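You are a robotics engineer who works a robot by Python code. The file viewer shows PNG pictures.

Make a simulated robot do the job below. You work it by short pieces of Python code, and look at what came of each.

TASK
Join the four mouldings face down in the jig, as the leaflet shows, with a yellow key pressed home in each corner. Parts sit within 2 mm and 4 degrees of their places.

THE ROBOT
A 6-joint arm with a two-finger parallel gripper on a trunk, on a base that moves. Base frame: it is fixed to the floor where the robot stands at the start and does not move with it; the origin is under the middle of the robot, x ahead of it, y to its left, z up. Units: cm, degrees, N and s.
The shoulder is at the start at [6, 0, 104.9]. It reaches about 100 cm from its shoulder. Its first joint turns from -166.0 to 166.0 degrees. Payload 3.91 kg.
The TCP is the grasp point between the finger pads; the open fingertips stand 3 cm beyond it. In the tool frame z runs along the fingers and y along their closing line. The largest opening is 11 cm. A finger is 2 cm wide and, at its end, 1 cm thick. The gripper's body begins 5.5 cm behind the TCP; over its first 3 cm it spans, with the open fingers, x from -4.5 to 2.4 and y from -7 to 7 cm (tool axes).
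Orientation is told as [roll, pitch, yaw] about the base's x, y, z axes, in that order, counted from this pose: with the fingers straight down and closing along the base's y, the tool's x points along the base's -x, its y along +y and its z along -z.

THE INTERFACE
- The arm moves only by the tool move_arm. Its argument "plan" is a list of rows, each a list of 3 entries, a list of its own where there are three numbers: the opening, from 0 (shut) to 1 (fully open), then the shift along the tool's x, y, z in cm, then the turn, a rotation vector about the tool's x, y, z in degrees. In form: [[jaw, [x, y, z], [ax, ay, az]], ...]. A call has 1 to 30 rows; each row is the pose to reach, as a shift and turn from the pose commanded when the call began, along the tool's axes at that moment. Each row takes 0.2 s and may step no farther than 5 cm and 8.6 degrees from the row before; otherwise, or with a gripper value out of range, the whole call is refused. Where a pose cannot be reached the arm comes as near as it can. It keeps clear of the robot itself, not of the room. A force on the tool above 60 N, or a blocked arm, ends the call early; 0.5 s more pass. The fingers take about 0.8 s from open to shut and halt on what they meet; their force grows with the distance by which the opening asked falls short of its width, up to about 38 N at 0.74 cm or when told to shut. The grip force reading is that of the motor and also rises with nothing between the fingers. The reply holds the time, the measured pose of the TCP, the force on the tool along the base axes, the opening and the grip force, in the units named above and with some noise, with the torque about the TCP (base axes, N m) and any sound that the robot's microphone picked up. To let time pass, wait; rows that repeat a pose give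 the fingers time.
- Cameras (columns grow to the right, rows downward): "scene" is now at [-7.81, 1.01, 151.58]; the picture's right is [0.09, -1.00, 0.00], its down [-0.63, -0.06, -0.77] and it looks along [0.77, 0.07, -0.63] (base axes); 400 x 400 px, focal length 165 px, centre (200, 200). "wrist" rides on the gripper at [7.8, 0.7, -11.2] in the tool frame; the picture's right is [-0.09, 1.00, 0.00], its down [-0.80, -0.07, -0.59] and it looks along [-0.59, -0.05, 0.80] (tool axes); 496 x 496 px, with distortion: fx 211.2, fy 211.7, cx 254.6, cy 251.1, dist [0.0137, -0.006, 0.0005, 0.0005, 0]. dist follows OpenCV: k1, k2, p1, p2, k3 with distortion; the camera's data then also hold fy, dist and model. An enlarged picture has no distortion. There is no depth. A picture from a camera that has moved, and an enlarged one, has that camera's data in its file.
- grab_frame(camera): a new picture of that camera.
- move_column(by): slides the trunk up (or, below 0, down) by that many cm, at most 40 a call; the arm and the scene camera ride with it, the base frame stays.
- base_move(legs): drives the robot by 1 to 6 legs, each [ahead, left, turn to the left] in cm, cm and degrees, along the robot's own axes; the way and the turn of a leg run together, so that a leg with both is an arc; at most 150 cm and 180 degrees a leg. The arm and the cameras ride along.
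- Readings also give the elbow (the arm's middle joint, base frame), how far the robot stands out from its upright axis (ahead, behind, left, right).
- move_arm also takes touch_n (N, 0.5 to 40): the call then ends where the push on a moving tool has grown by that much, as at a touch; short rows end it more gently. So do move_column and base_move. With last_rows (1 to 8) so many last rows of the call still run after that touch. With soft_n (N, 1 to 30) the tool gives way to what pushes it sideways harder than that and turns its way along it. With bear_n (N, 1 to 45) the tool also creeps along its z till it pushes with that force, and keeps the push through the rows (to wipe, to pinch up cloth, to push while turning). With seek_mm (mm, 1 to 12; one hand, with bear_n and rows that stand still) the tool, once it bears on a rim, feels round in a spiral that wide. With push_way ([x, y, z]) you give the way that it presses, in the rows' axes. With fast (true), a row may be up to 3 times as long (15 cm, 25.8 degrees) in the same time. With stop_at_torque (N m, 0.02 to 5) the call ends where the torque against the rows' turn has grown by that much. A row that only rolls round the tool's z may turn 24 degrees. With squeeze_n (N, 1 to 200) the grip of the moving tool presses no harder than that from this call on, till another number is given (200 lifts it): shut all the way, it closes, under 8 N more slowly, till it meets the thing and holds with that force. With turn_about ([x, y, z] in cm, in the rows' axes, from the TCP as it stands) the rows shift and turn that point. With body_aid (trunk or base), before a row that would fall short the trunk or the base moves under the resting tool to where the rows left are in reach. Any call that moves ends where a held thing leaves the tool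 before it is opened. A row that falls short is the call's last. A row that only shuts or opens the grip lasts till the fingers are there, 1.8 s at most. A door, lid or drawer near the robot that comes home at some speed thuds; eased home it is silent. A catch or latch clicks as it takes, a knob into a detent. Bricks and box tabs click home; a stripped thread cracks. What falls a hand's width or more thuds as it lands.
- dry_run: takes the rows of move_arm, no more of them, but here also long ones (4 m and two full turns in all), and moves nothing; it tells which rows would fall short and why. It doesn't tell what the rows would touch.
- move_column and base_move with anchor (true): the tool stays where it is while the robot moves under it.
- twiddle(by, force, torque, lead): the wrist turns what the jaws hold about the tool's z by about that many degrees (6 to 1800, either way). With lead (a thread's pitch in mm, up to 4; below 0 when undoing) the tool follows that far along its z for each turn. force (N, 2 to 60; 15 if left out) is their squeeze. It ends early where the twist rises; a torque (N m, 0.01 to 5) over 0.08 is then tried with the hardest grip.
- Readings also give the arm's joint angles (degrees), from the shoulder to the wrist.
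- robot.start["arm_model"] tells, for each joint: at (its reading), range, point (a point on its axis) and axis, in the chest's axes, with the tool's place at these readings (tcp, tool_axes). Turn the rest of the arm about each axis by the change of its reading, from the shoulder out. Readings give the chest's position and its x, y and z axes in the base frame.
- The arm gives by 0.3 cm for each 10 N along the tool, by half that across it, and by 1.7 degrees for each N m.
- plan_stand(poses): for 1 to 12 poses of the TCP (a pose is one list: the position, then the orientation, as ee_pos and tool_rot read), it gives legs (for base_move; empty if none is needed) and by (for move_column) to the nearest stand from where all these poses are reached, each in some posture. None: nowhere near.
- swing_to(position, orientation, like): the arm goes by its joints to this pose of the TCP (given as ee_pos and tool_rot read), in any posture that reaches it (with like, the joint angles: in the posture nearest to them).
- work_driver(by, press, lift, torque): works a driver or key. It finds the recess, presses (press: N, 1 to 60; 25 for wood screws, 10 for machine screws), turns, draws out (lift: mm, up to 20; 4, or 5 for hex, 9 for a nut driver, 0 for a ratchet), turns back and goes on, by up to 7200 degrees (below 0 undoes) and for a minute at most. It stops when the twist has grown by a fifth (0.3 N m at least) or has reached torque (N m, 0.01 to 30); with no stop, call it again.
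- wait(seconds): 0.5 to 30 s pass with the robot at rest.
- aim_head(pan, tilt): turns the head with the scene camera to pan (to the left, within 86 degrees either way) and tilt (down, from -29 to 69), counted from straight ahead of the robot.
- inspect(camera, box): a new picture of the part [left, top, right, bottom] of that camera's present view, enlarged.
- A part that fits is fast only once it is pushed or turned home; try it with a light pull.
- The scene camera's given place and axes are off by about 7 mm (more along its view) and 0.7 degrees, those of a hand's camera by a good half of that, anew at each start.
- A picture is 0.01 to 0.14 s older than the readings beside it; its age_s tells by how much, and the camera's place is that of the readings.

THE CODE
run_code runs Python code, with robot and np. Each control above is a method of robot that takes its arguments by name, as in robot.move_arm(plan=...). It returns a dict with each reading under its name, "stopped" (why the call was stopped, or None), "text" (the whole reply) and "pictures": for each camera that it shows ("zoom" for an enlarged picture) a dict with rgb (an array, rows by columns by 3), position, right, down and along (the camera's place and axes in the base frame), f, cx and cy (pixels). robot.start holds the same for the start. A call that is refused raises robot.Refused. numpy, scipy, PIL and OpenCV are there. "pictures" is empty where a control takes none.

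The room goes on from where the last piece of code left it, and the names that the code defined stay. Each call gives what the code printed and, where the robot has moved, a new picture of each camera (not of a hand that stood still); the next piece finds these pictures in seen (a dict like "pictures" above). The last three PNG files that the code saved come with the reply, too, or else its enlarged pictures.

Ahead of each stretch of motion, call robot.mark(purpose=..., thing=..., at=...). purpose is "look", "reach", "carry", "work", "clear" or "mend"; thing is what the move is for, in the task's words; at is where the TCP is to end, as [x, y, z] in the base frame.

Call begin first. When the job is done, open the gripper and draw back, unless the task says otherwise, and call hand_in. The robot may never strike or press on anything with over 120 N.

Request:
begin()

```text
The code runs in /workdir/runs/start0.
clock: 0.0
ee_pos: [38.14, 31.52, 116.25]
tool_rot: [0.0, 0.0, 0.0]
contact_force: [0.3, -0.2, 0.3]
torque: [0.03, -0.01, 0.01]
gripper_width: 11.0
finger_force: 0.1
joint angles: [-52.7, 19.3, 0.0, 79.4, 0.0, 81.3, 52.7]
elbow: [11.39, 7.38, 146.94]
trunk travel left (down, up): [-46.4, 7.6]
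robot x, y, heading: [-0.15, -0.07, 0.1]
stands out: [43.1, 28.0, 40.3, 28.0]
chest position: [0.11, 0.09, 104.83]
chest axes: [[1.0, 0.0, -0.0003], [0.0, 1.0, -0.001], [0.0003, 0.001, 1.0]]
head pan, tilt: [5.4, 39.3]
at 0 s; pictures: scene, wrist
```

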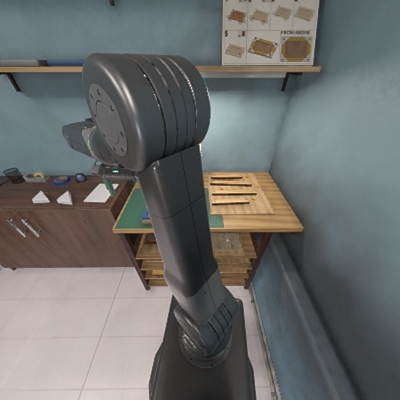

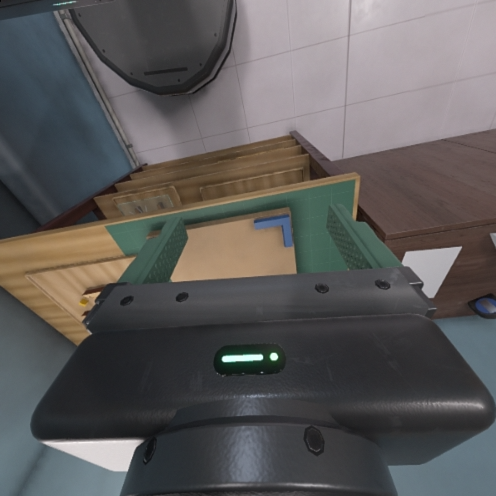

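```python
from PIL import Image
import cv2
print(robot.start.keys())
print(robot.start['arm_model'])
def save(p,name):
    Image.fromarray(p['rgb']).save(name)
r=robot.inspect(camera='scene',box=[215,0,325,75]); print(r['text']); save(r['pictures']['zoom'],'a.png'); print(r['pictures']['zoom']['rgb'].shape)
r=robot.inspect(camera='scene',box=[195,160,305,245]); save(r['pictures']['zoom'],'b.png')
print({k:v for k,v in r['pictures']['zoom'].items() if k!='rgb'})
```

```text
dict_keys(['stopped', 'text', 'clock', 'ee_pos', 'tool_rot', 'contact_force', 'torque', 'gripper_width', 'finger_force', 'joint angles', 'elbow', 'trunk travel left (down, up)', 'robot x, y, heading', 'stands out', 'chest position', 'chest axes', 'head pan, tilt', 'pictures', 'arm_model'])
{'at': [-52.7, 19.28, 0.0, 79.41, 0.0, 81.31, 52.7], 'range': [[-164.0, 164.0], [-84.0, 118.0], [0.0, 0.0], [2.0, 152.0], [-164.0, 164.0], [-115.0, 115.0], [-172.0, 172.0]], 'point': [[5.97, -0.08, -17.99], [5.96, -0.1, 0.01], [8.54, 3.28, 12.19], [11.7, 7.4, 42.26], [18.14, 15.86, 35.59], [37.99, 31.17, 31.91], [37.99, 31.18, 24.91]], 'axis': [[0.0003, 0.001, -1.0], [-0.7955, 0.606, 0.0003], [0.0, 0.0, 0.0], [-0.7955, 0.606, 0.0003], [0.5991, 0.7865, -0.1501], [-0.7955, 0.606, 0.0002], [0.0004, 0.0009, -1.0]], 'slides': [False, False, False, False, False, False, False], 'tcp': [37.99, 31.19, 11.41], 'tool_axes': [[-1.0, 0.0, -0.0004], [0.0, 1.0, 0.0009], [0.0004, 0.0009, -1.0]]}
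3.64 times; it has an f, cx and cy of its own
(400, 400, 3)
{'position': array([ -7.81,   1.01, 151.58]), 'right': array([ 9.440e-02, -9.955e-01,  9.000e-04]), 'down': array([-0.6302, -0.0605, -0.7741]), 'along': array([ 0.7707,  0.0725, -0.6331]), 'f': 601.6, 'cx': 18.2, 'cy': 190.9, 'age_s': 0.045}
at 0 s; pictures: a.png, b.png
```

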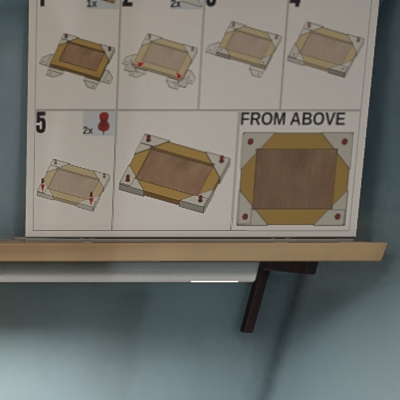

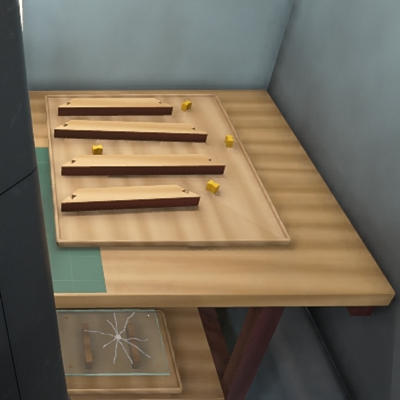

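```python
robot.mark(purpose='look',thing='leaflet',at=[38.14,31.52,116.25])
r=robot.aim_head(pan=-5,tilt=15); print(r['text'])
r=robot.grab_frame(camera='scene'); p=r['pictures']['scene']
Image.fromarray(p['rgb']).resize((1000,1000),Image.LANCZOS).save('a.png')
```

```text
clock: 1.3
ee_pos: [38.13, 31.54, 116.25]
tool_rot: [0.0, 0.0, 0.0]
contact_force: [-0.7, 0.1, -0.1]
torque: [0.0, 0.01, 0.02]
gripper_width: 11.0
finger_force: 0.1
joint angles: [-52.7, 19.3, 0.0, 79.4, 0.0, 81.4, 52.7]
elbow: [11.78, 7.53, 147.31]
trunk travel left (down, up): [-46.4, 7.6]
robot x, y, heading: [-0.15, -0.07, 0.1]
stands out: [43.1, 28.0, 40.3, 28.0]
chest position: [0.11, 0.09, 104.83]
chest axes: [[1.0, 0.0, -0.0003], [0.0, 1.0, -0.001], [0.0003, 0.001, 1.0]]
head pan, tilt: [-5.0, 15.0]
at 1 s; pictures: scene, wrist, a.png
```

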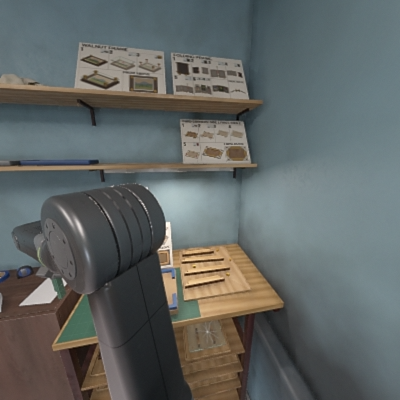

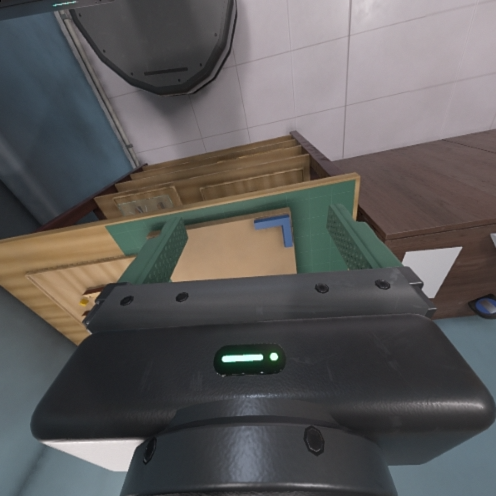

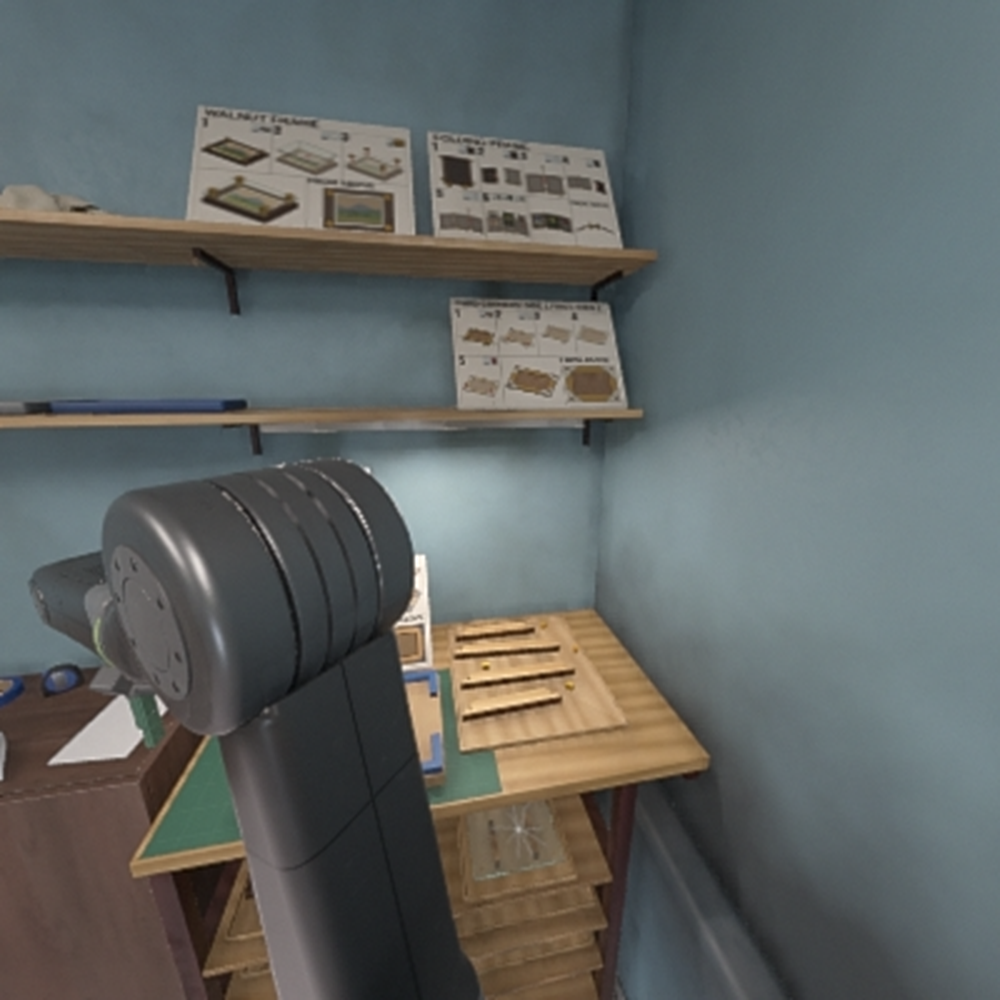

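```python
r=robot.inspect(camera='scene',box=[175,238,241,304]); Z1=r['pictures']['zoom']; print(r['text'])
Image.fromarray(Z1['rgb']).resize((1200,1200),Image.LANCZOS).save('a.png')
print({k:v for k,v in Z1.items() if k!='rgb'})
r=robot.inspect(camera='scene',box=[70,30,170,110]); save(r['pictures']['zoom'],'b.png')
r=robot.inspect(camera='wrist',box=[140,170,320,300]); W0=r['pictures']['zoom']; Image.fromarray(W0['rgb']).resize((992,992),Image.LANCZOS).save('c.png')
print({k:v for k,v in W0.items() if k!='rgb'})
```

```text
6.06 times; it has an f, cx and cy of its own
{'position': array([ -6.86,  -0.74, 155.72]), 'right': array([-0.0878, -0.9961,  0.001 ]), 'down': array([-0.2588,  0.0219, -0.9657]), 'along': array([ 0.9619, -0.0851, -0.2597]), 'f': 1002.6, 'cx': 151.5, 'cy': -230.3, 'age_s': 0.022}
{'position': array([ 30.18,  32.16, 127.32]), 'right': array([ 8.820e-02,  9.961e-01, -7.000e-04]), 'down': array([ 0.801 , -0.0705,  0.5944]), 'along': array([ 0.5921, -0.053 , -0.8042]), 'f': 583.4, 'cx': 315.5, 'cy': 292.2, 'age_s': 0.017}
at 1 s; pictures: a.png, b.png, c.png
```

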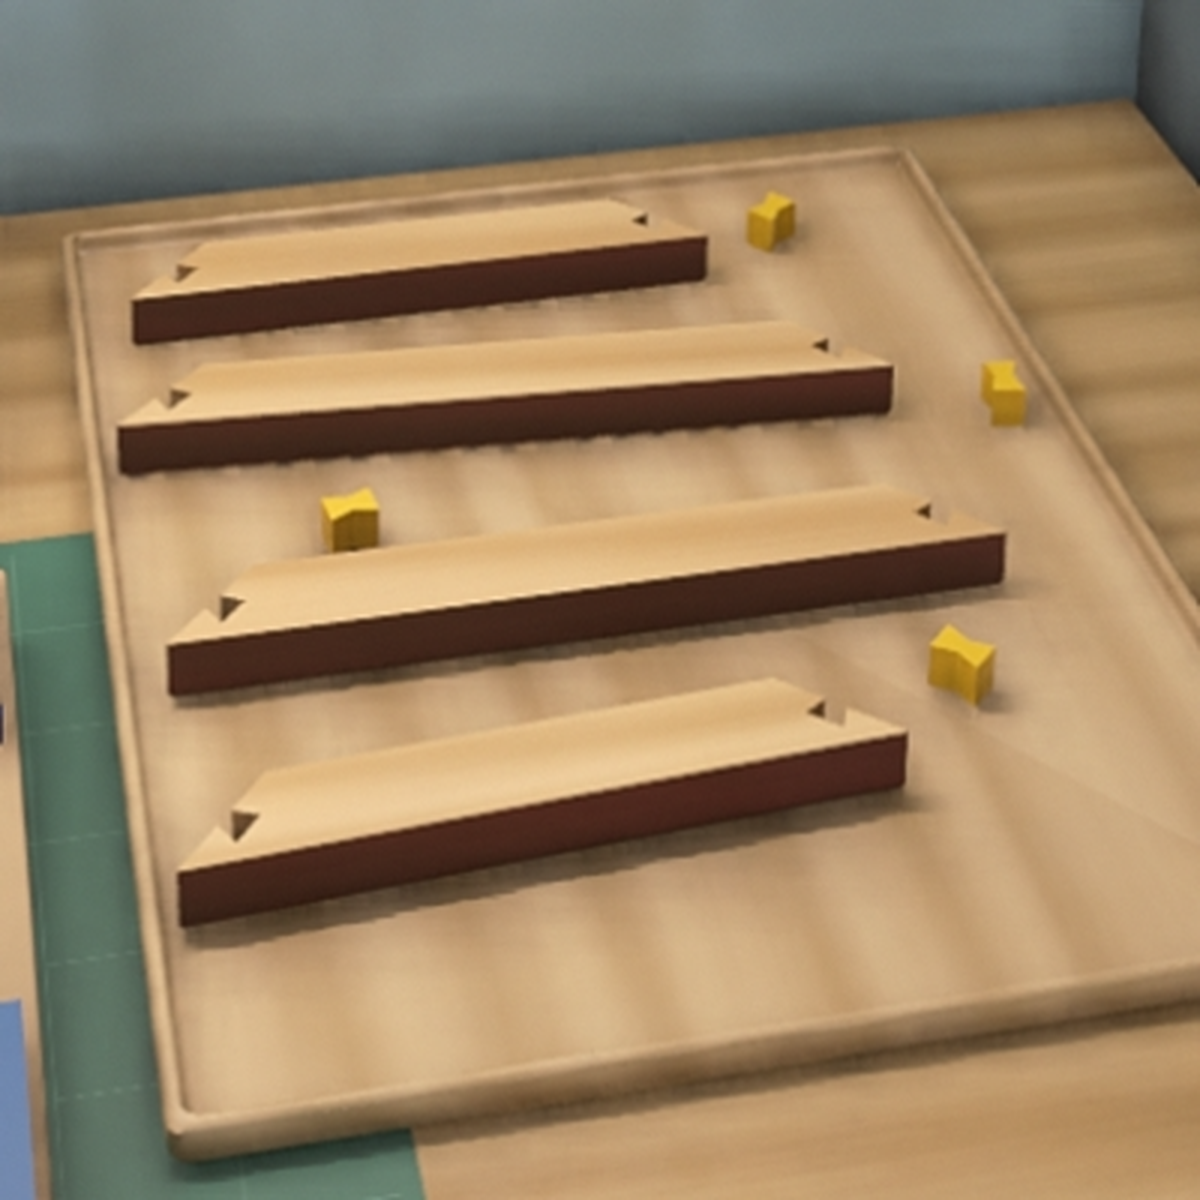

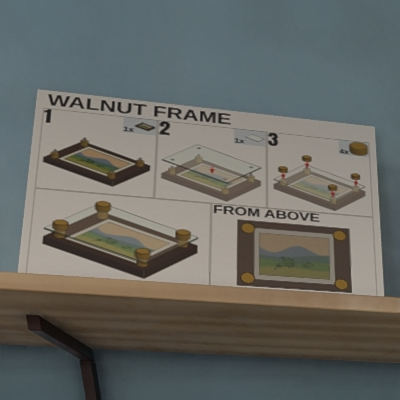

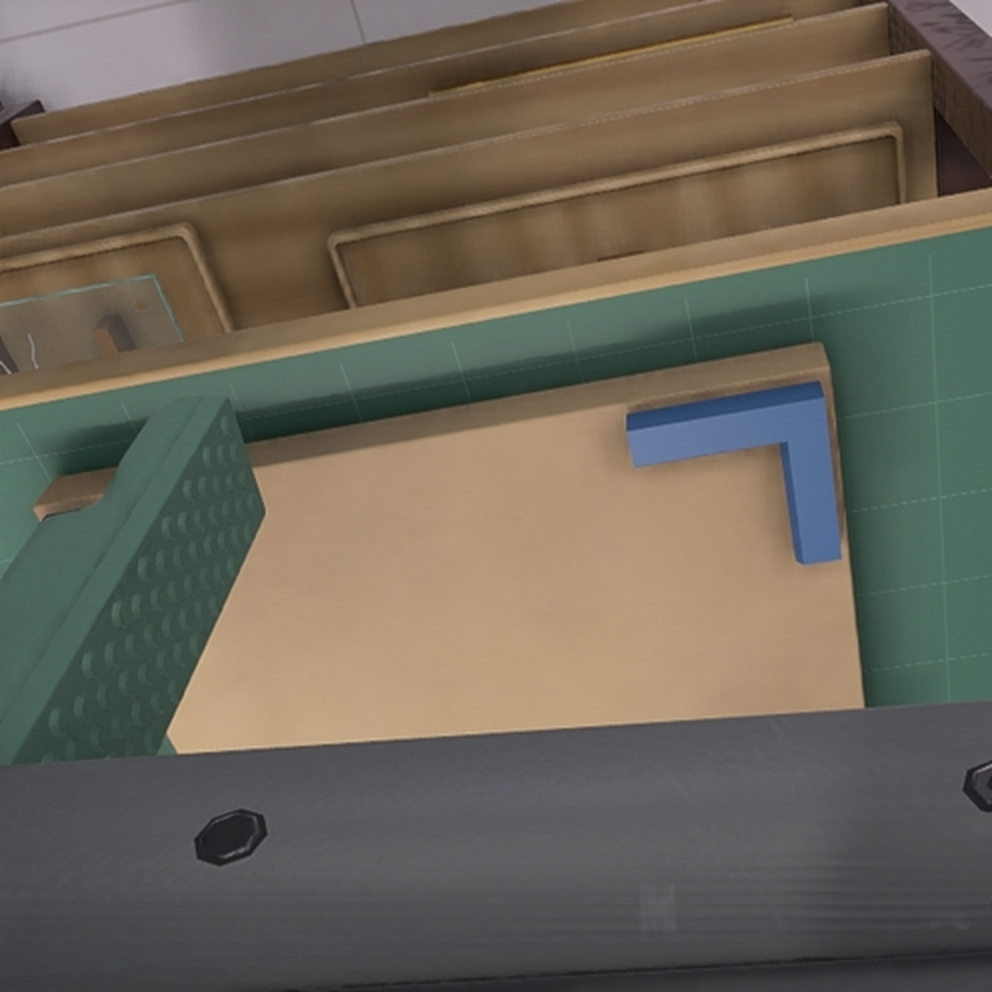

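```python
from scipy.spatial.transform import Rotation as Rot
from scipy.optimize import least_squares
np.set_printoptions(precision=3,suppress=True)
def ray(p,u,v):
    if 'dist' in p and p['dist'] is not None:
        K=np.array([[p['f'],0,p['cx']],[0,p.get('fy',p['f']),p['cy']],[0,0,1]])
        x,y=cv2.undistortPoints(np.array([[[u,v]]],float),K,np.array(p['dist'],float))[0,0]
    else:
        x=(u-p['cx'])/p['f']; y=(v-p['cy'])/p['f']
    d=np.array(p['along'])+x*np.array(p['right'])+y*np.array(p['down'])
    return np.array(p['position'],float),d/np.linalg.norm(d)
def onz(p,u,v,z):
    o,d=ray(p,u,v); return o+d*(z-o[2])/d[2]
def tri(obs):
    A=np.zeros((3,3));b=np.zeros(3);rs=[ray(*o) for o in obs]
    for o,d in rs:
        M=np.eye(3)-np.outer(d,d);A+=M;b+=M@o
    X=np.linalg.solve(A,b)
    return X,[float(np.linalg.norm(np.cross(X-o,d))) for o,d in rs]
def proj(p,X):
    X=np.atleast_2d(X)-np.array(p['position'])
    z=X@np.array(p['along']);x=X@np.array(p['right'])/z;y=X@np.array(p['down'])/z
    if 'dist' in p and p['dist'] is not None:
        k1,k2,p1,p2,k3=p['dist'];r2=x*x+y*y;s=1+k1*r2+k2*r2**2+k3*r2**3
        x,y=x*s+2*p1*x*y+p2*(r2+2*x*x),y*s+p1*(r2+2*y*y)+2*p2*x*y
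    return np.c_[p['cx']+p['f']*x,p['cy']+p.get('fy',p['f'])*y]
S=seen['scene'];W=seen['wrist']
print({k:v for k,v in W.items() if k!='rgb'})
print(tri([(S,52,346.4),(W,360,177)]))
for z in [78]:
    for n,(u,v) in dict(a=(180,873),b=(907,732),c=(168,647),d=(1005,534),e=(118,428),f=(892,366),g=(133,301),h=(707,237),k1=(962,648),k2=(350,503),k3=(1003,376),k4=(771,206)).items():
        print(n,onz(Z1,u/3,v/3,z))
```

```text
{'position': array([ 30.18,  32.16, 127.32]), 'right': array([ 0.088,  0.996, -0.001]), 'down': array([ 0.801, -0.07 ,  0.594]), 'along': array([ 0.592, -0.053, -0.804]), 'f': 211.2, 'cx': 254.6, 'cy': 251.1, 'fy': 211.7, 'dist': array([ 0.014, -0.006,  0.001,  0.001,  0.   ]), 'model': 'radial', 'age_s': 0.017}
(array([45.386, 52.243, 83.985]), [0.12721657471479797, 0.12721657471480277])
a [78.352  1.014 78.   ]
b [ 82.779 -25.106  78.   ]
c [89.553  1.461 78.   ]
d [ 93.201 -31.516  78.   ]
e [103.05   3.59  78.  ]
f [104.511 -29.588  78.   ]
g [112.211   3.103  78.   ]
h [115.072 -23.318  78.   ]
k1 [ 86.922 -28.182  78.   ]
k2 [97.349 -5.792 78.   ]
k3 [103.394 -34.172  78.   ]
k4 [117.406 -26.77   78.   ]
at 1 s; pictures: none, as the robot has not moved
```

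```python
for n,(u,v) in dict(fl=(130,866),fr=(709,757),br=(592,608),leaf=(432,668),jigfr=(443,775),blue_br=(437,672)).items():
    print(n,onz(S,u/2.5,v/2.5,84.5))
for n,(u,v) in dict(fl=(360,177),f2=(0,243),jig=(291,210),bl=(290,218)).items():
    print(n,onz(W,u,v,84.5))
print('base front',onz(W,170,95,25),onz(W,170,95,5))
for z in [87]:
    for n,(u,v) in dict(a=(180,873),b=(907,732),c=(168,647),d=(1005,534),e=(118,428),f=(892,366),g=(133,301),h=(707,237),k1=(962,648),k2=(350,503),k3=(1003,376),k4=(771,206)).items():
        print(n,onz(Z1,u/3,v/3,z))
r=robot.plan_stand(poses=[[103,-24,88,0,0,0],[103,-24,98,0,0,0],[55,35,88,0,0,0],[55,5,88,0,0,0]]);print(r['text'])
```

```text
fl [44.95  51.977 84.5  ]
fr [ 55.847 -48.388  84.5  ]
br [114.892 -42.634  84.5  ]
leaf [88.271  8.826 84.5  ]
jigfr [56.45   4.532 84.5  ]
blue_br [86.546  7.418 84.5  ]
fl [45.272 51.896 84.5  ]
f2 [ 53.772 -32.327  84.5  ]
jig [51.221 38.314 84.5  ]
bl [53.17  38.118 84.5  ]
base front [27.643 -0.718 25.   ] [27.148 -7.144  5.   ]
a [68.484  0.811 87.   ]
b [ 72.399 -22.284  87.   ]
c [78.388  1.206 87.   ]
d [ 81.614 -27.952  87.   ]
e [90.322  3.088 87.   ]
f [ 91.614 -26.247  87.   ]
g [98.422  2.658 87.   ]
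h [100.952 -20.703  87.   ]
k1 [ 76.062 -25.004  87.   ]
k2 [85.282 -5.207 87.   ]
k3 [ 90.627 -30.3    87.   ]
k4 [103.016 -23.755  87.   ]
legs: None
by: None
at 1 s; pictures: scene, wrist
```

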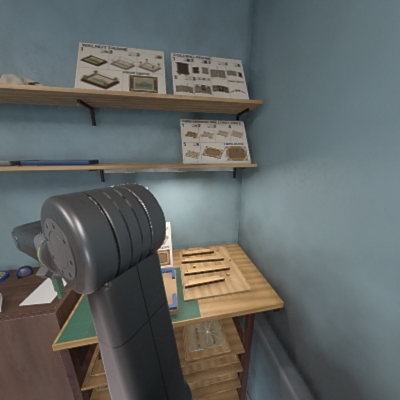

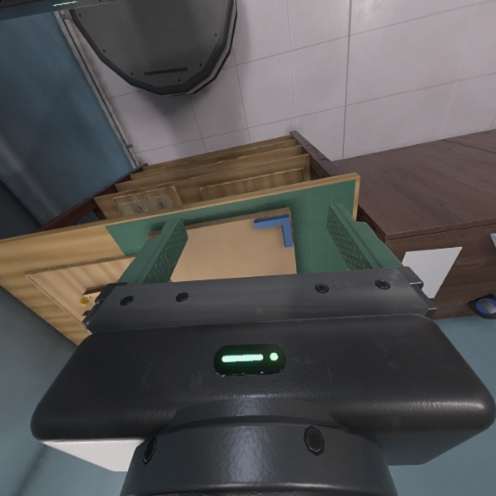

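```python
for P in ([[103,-24,88,0,0,0]],[[100,-9,88,0,0,0]],[[100,-9,88,0,0,96]],[[100,-9,88,0,0,-84]],[[91,-12,88,0,0,96]],[[91,-30,88,0,0,0]],[[82,38,88,0,0,0],[91,-30,88,0,0,0]],[[55,35,88,0,0,0],[57,5,88,0,0,0]],[[103,-24,88,0,-20,0]]):
    r=robot.plan_stand(poses=P);print(P,r['text'].replace('\n',' '))
```

```text
[[103, -24, 88, 0, 0, 0]] legs: [[90.0, -90.0, 0.0], [0.0, 0.0, 15.0]] by: 0.0
[[100, -9, 88, 0, 0, 0]] legs: [[22.5, -7.5, 0.0]] by: 0.0
[[100, -9, 88, 0, 0, 96]] legs: [[22.5, -7.5, 0.0]] by: 0.0
[[100, -9, 88, 0, 0, -84]] legs: [[22.5, -7.5, 0.0]] by: 0.0
[[91, -12, 88, 0, 0, 96]] legs: [[22.5, -7.5, 0.0]] by: 0.0
[[91, -30, 88, 0, 0, 0]] legs: [[22.5, -7.5, 0.0]] by: 0.0
[[82, 38, 88, 0, 0, 0], [91, -30, 88, 0, 0, 0]] legs: [[22.5, 0.0, 0.0]] by: 0.0
[[55, 35, 88, 0, 0, 0], [57, 5, 88, 0, 0, 0]] legs: [] by: 0.0
[[103, -24, 88, 0, -20, 0]] legs: [[22.5, -7.5, 0.0]] by: 0.0
at 1 s; pictures: scene, wrist
```

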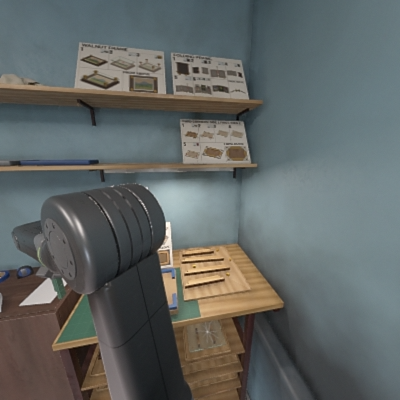

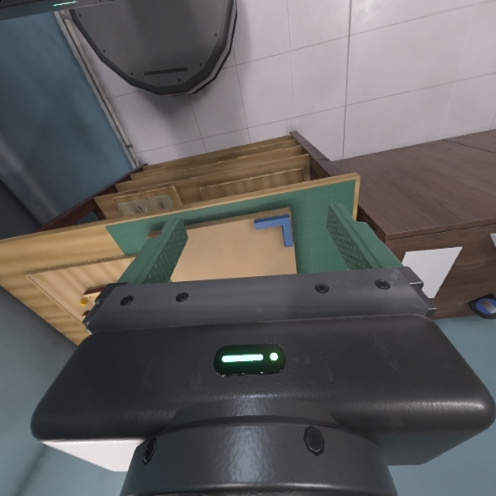

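```python
S0=robot.start['pictures']['scene']
def show(p,name,box=None,scale=None,pts=None,lines=None,grid=0):
    im=p['rgb']
    if box is None: box=[0,0,im.shape[1],im.shape[0]]
    l,t,r_,b=[int(x) for x in box]
    if scale is None: scale=max(1,int(1100/max(r_-l,b-t)))
    im=np.array(Image.fromarray(im).crop((l,t,r_,b)).resize(((r_-l)*scale,(b-t)*scale),Image.BICUBIC))
    f=lambda q:(int(round(((q[0]-l)*scale-.5)*16)),int(round(((q[1]-t)*scale-.5)*16)))
    if lines is not None:
        for L in lines:
            q=proj(p,np.array(L))
            for i in range(len(q)-1): cv2.line(im,f(q[i]),f(q[i+1]),(255,0,255),1,cv2.LINE_AA,4)
    if pts is not None:
        for q in proj(p,np.array(pts)): cv2.circle(im,f(q),48,(255,0,0),1,cv2.LINE_AA,4)
    Image.fromarray(im).save(name); return scale
L=[[[45,52,z],[55.8,-48.4,z]] for z in (0,20,40,84.5)]
print(show(S0,'a.png',box=[90,160,330,400],lines=L))
print(show(W,'b.png',box=[0,0,400,300],lines=L))
```

```text
4
2
at 1 s; pictures: a.png, b.png
```

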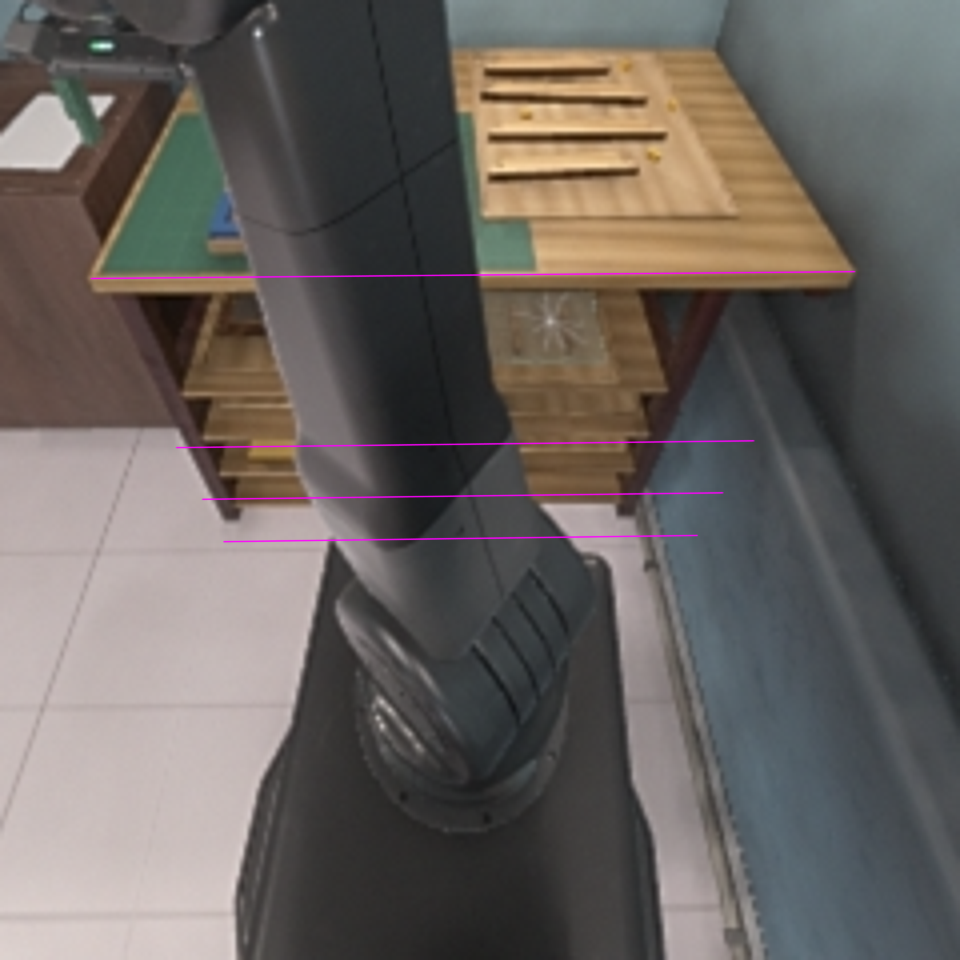

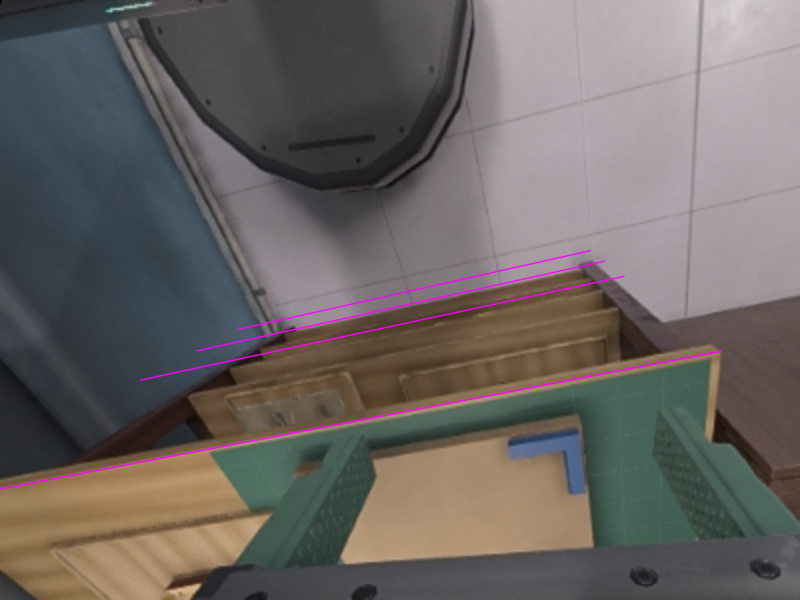

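```python
for (u,v) in [(636,515),(648,565),(725,940),(225,520),(617,516)]:
    print([onz(S0,90+u/4,160+v/4,z) for z in (0,10)])
for (u,v) in [(278,322),(262,292),(140,30),(582,264)]:
    print('w',[onz(W,u/2,v/2,z) for z in (0,10)])
print(onz(S0,90+335/4,160+542/4,87),onz(S0,90+605/4,160+557/4,87))
```

```text
[array([ 58.785, -35.848,   0.   ]), array([ 54.392, -33.417,  10.   ])]
[array([ 48.977, -37.   ,   0.   ]), array([ 45.23 , -34.492,  10.   ])]
[array([ -1.102, -40.939,   0.   ]), array([ -1.545, -38.171,  10.   ])]
[array([49.267, 53.197,  0.   ]), array([45.501, 49.754, 10.   ])]
[array([ 58.18, -31.69,   0.  ]), array([ 53.826, -29.533,  10.   ])]
w [array([ 54.819, -36.122,   0.   ]), array([ 52.884, -30.759,  10.   ])]
w [array([ 46.97, -37.27,   0.  ]), array([ 45.651, -31.817,  10.   ])]
w [array([ -2.636, -41.207,   0.   ]), array([ -0.058, -35.444,  10.   ])]
w [array([47.872, 49.778,  0.   ]), array([46.483, 48.394, 10.   ])]
[15.617 12.702 87.   ] [ 16.676 -11.471  87.   ]
at 1 s; pictures: none, as the robot has not moved
```

```python
robot.mark(purpose='reach',thing='mouldings',at=[62,25,116.2])
r=robot.base_move(legs=[[24,-6.5,0]]);print(r['text'])
r=robot.aim_head(pan=5,tilt=48);print(r['text'])
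```

```text
clock: 3.4
ee_pos: [61.49, 25.09, 116.16]
tool_rot: [0.0, 0.1, 0.1]
contact_force: [-0.1, 1.1, -0.3]
torque: [0.02, -0.03, 0.01]
gripper_width: 11.0
finger_force: 0.0
joint angles: [-52.7, 19.3, 0.0, 79.4, 0.0, 81.4, 52.7]
elbow: [35.32, 0.81, 147.03]
trunk travel left (down, up): [-46.4, 7.6]
robot x, y, heading: [23.25, -6.67, -0.0]
stands out: [43.1, 28.0, 40.4, 28.0]
chest position: [23.49, -6.33, 104.86]
chest axes: [[1.0, 0.0019, -0.0005], [-0.0019, 1.0, -0.001], [0.0005, 0.001, 1.0]]
head pan, tilt: [-5.0, 15.0]
clock: 4.8
ee_pos: [61.48, 25.09, 116.18]
tool_rot: [0.0, 0.0, 0.1]
contact_force: [-0.1, -0.3, 0.7]
torque: [-0.02, 0.0, 0.01]
gripper_width: 11.0
finger_force: 0.0
joint angles: [-52.7, 19.3, 0.0, 79.4, 0.0, 81.4, 52.7]
elbow: [35.32, 0.81, 147.03]
trunk travel left (down, up): [-46.4, 7.6]
robot x, y, heading: [23.27, -6.68, -0.0]
stands out: [43.1, 28.0, 40.3, 28.0]
chest position: [23.49, -6.34, 104.86]
chest axes: [[1.0, 0.002, -0.0003], [-0.002, 1.0, -0.001], [0.0003, 0.001, 1.0]]
head pan, tilt: [4.9, 47.9]
at 5 s; pictures: scene, wrist
```

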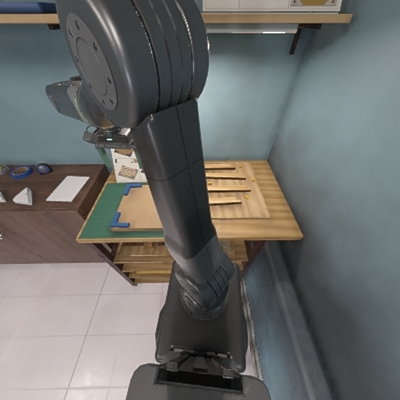

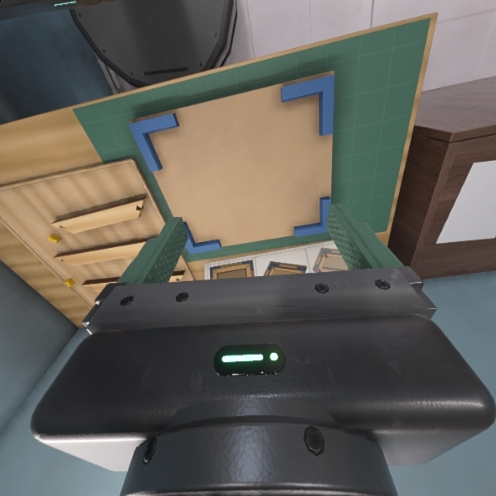

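```python
DB={}
def zoom(cam,c,half,key=None):
    n=400 if cam=='scene' else 496
    l=min(max(c[0]-half,0),n-2*half);t=min(max(c[1]-half,0),n-2*half)
    r=robot.inspect(camera=cam,box=[int(l),int(t),int(l)+2*half,int(t)+2*half]);p=r['pictures']['zoom']
    if key: DB[key]=p
    return p
def tile(ps,name,s=1,cols=2):
    ims=[np.array(Image.fromarray(p['rgb']).resize((int(p['rgb'].shape[1]*s),int(p['rgb'].shape[0]*s)),Image.BICUBIC)) for p in ps]
    while len(ims)%cols: ims.append(np.zeros_like(ims[0]))
    Image.fromarray(np.vstack([np.hstack(ims[i:i+cols]) for i in range(0,len(ims),cols)])).save(name)
DB['w1']=seen['wrist'];DB['s1']=seen['scene']; ST={'1':r}
ps=[zoom('wrist',c,42,'w1_'+k) for k,c in dict(NR=(153,140),NL=(310,103),FR=(203,236),FL=(313,218)).items()]
tile(ps,'a.png',s=1.5)
zoom('wrist',(232,160),110,'w1_jig'); zoom('wrist',(100,240),62,'w1_tray')
tile([DB['w1_jig'],DB['w1_tray']],'b.png',s=1.5)
ps=[zoom('scene',(128,165),33,'s1_leaf'),zoom('scene',(135,207),33,'s1_jig'),zoom('scene',(228,185),33,'s1_tray')]
tile(ps,'c.png',s=1.5,cols=3)
```

```text
at 5 s; pictures: a.png, b.png, c.png
```

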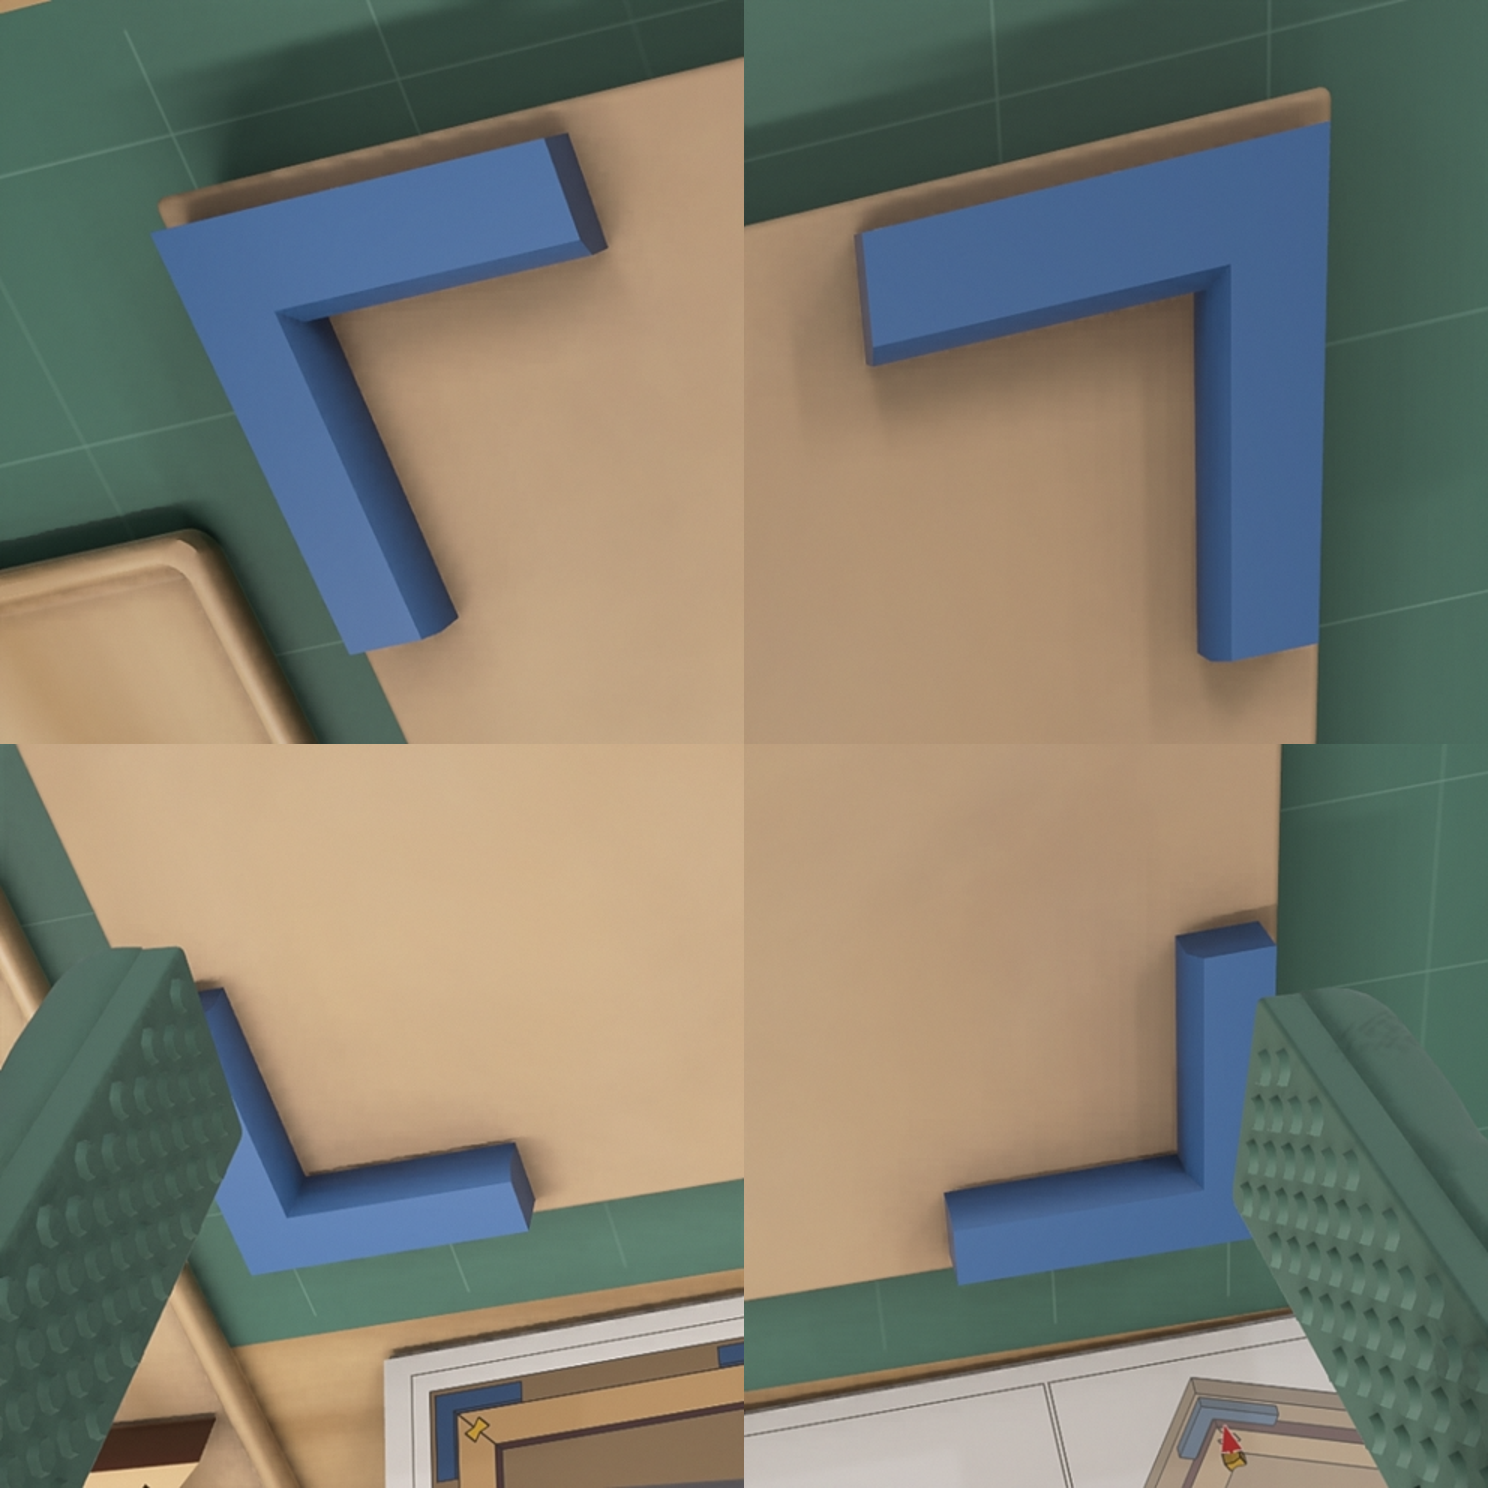

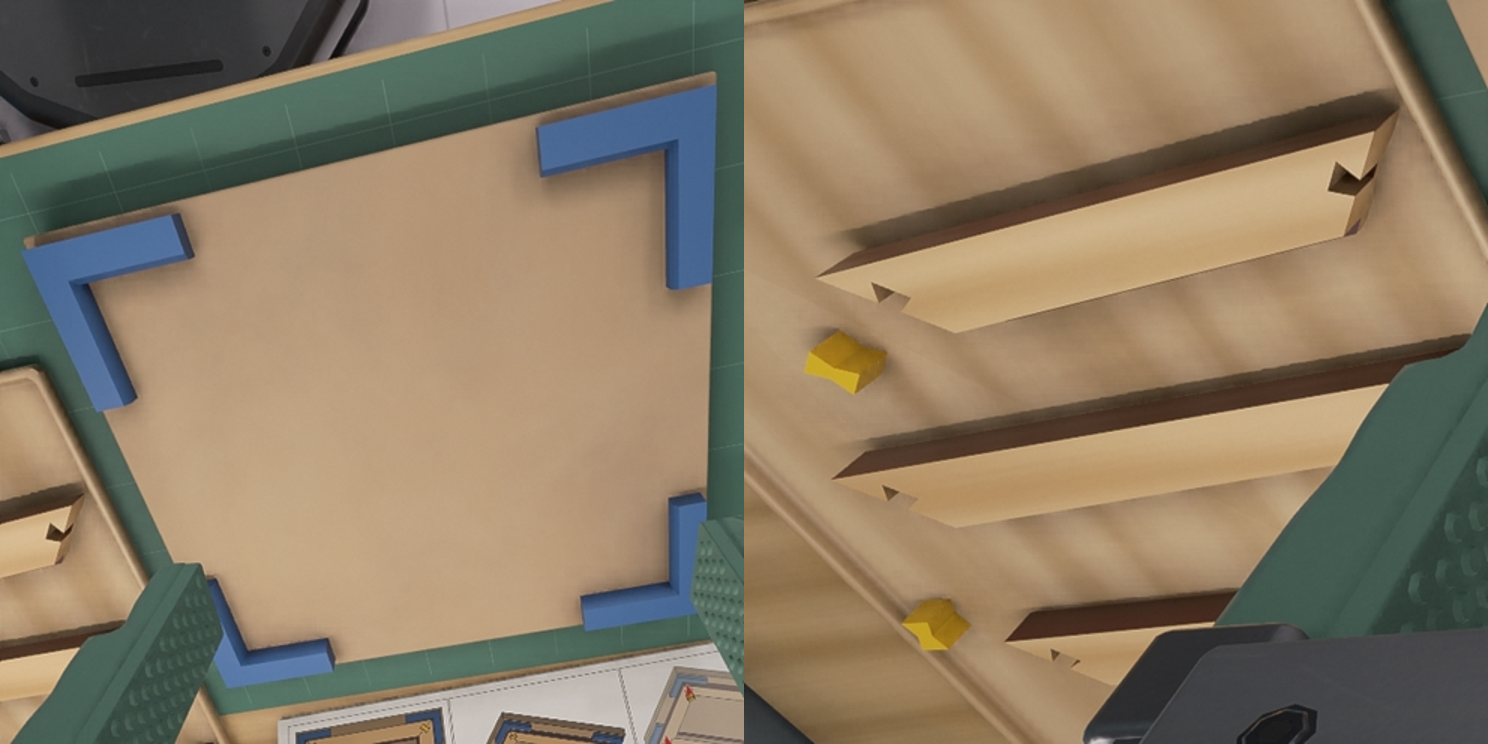

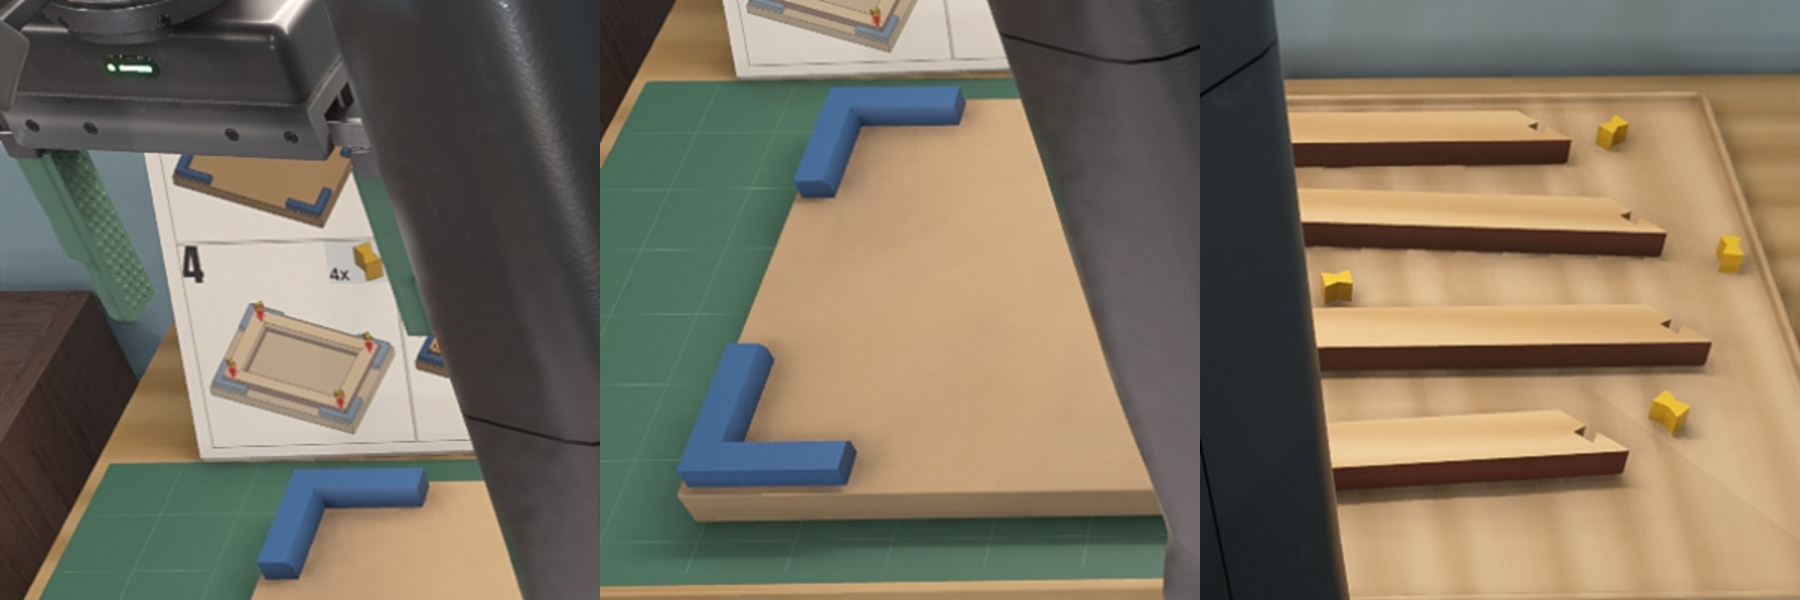

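```python
R0=np.diag([-1.,1,-1])
def RM(rpy): return Rot.from_euler('xyz',rpy,degrees=True).as_matrix()@R0
def RPY(R): return Rot.from_matrix(R@R0.T).as_euler('xyz',degrees=True)
# nominal hand-eye from the start
def camR(p): 
    M=np.c_[p['right'],p['down'],p['along']];U,_,V=np.linalg.svd(M);return U@V
last=r
def state(n=1):
    return last
def brief(r):
    print('t',r['clock'],'pos',r['ee_pos'],'rot',r['tool_rot'],'F',r['contact_force'],'T',r['torque'],'w',r['gripper_width'],'ff',r['finger_force'],'stop',r['stopped'])
    for l in r['text'].split('\n'):
        if l.split(':')[0] not in ('clock','ee_pos','tool_rot','contact_force','torque','gripper_width','finger_force','elbow','stands out','chest position','chest axes','head pan, tilt','robot x, y, heading','trunk travel left (down, up)'): print('   ',l)
JAW=1.0
def mkrows(wps,v=4.0,w=8.0,ramp=2.0,blend=1.5,start=None):
    # wps: list of (pos, rpy, jaw); rpy is interpolated as numbers so that the way of the turn is chosen
    p0,e0=(np.array(last['ee_pos'],float),np.array(last['tool_rot'],float)) if start is None else (np.array(start[0],float),np.array(start[1],float))
    Q=[np.r_[p0,e0,JAW]]+[np.r_[np.array(a,float),np.array(b,float),c] for a,b,c in wps]
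    Q=np.array(Q)
    c=[max(np.linalg.norm(b[:3]-a[:3])/v,np.linalg.norm(b[3:6]-a[3:6])/w,1e-3) for a,b in zip(Q[:-1],Q[1:])]
    s=np.r_[0,np.cumsum(c)];Ltot=s[-1]
    n=int(np.ceil(Ltot+ramp)) if Ltot>ramp else max(1,int(np.ceil(2*np.sqrt(Ltot*ramp))))
    tt=(np.arange(n)+.5);vel=np.minimum(np.minimum(tt,n-tt)/max(ramp,1e-3),1);ss=np.cumsum(vel)/vel.sum()*Ltot
    f=lambda x:np.array([np.interp(x,s,Q[:,k]) for k in range(7)]).T
    Rs=RM(e0);rows=[];abs_=[]
    for x in ss:
        h=min(blend,x,Ltot-x)
        q=f(np.linspace(x-h,x+h,21)).mean(0)
        rows.append([float(np.clip(q[6],0,1)),(Rs.T@(q[:3]-p0)).round(4).tolist(),Rot.from_matrix(Rs.T@RM(q[3:6])).as_rotvec(degrees=True).round(4).tolist()]);abs_.append(q)
    return rows,np.array(abs_)
def go(wps,v=4.0,w=8.0,ramp=2.0,blend=1.5,start=None,extra=0,**kw):
    global last,JAW
    rows,a=mkrows(wps,v,w,ramp,blend,start)
    rows+= [rows[-1]]*extra
    last=robot.move_arm(plan=rows,**kw);JAW=rows[-1][0];brief(last);return last
wps=[([80,-14,106],[0,0,96],0.7)]
rows,a=mkrows(wps);print(len(rows));print(robot.dry_run(plan=rows)['text'])
robot.mark(purpose='reach',thing='moulding',at=[80,-14,106])
go(wps)
```

```text
14
every row is in reach
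t 8.7 pos [79.75, -14.05, 106.13] rot [0.1, -0.2, 96.1] F [-0.1, 0.7, -1.1] T [0.01, -0.02, 0.01] w 7.68 ff 0.0 stop None
    joint angles: [1.4, 31.9, 0.0, 78.6, 0.2, 69.6, -97.3]
    joints allow a turn about the tool's z of: [270.0, -70.0]
at 9 s; pictures: scene, wrist
```

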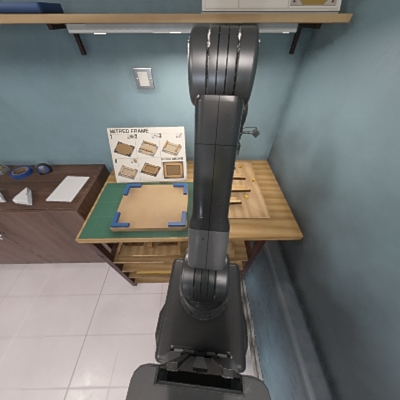

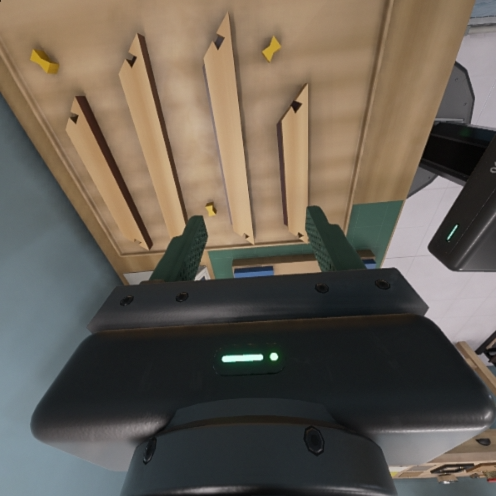

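```python
DB['w2']=seen['wrist'];DB['s2']=seen['scene'];ST['2']=last
zoom('scene',(148,155),42,'s2_leaf');tile([DB['s2_leaf']],'a.png',s=3,cols=1)
ps=[zoom('scene',(160,145),26),zoom('scene',(160,170),26)];tile(ps,'b.png',s=2)
zoom('scene',(150,207),42,'s2_jig');tile([DB['s2_jig']],'c.png',s=3,cols=1)
```

```text
at 9 s; pictures: a.png, b.png, c.png
```

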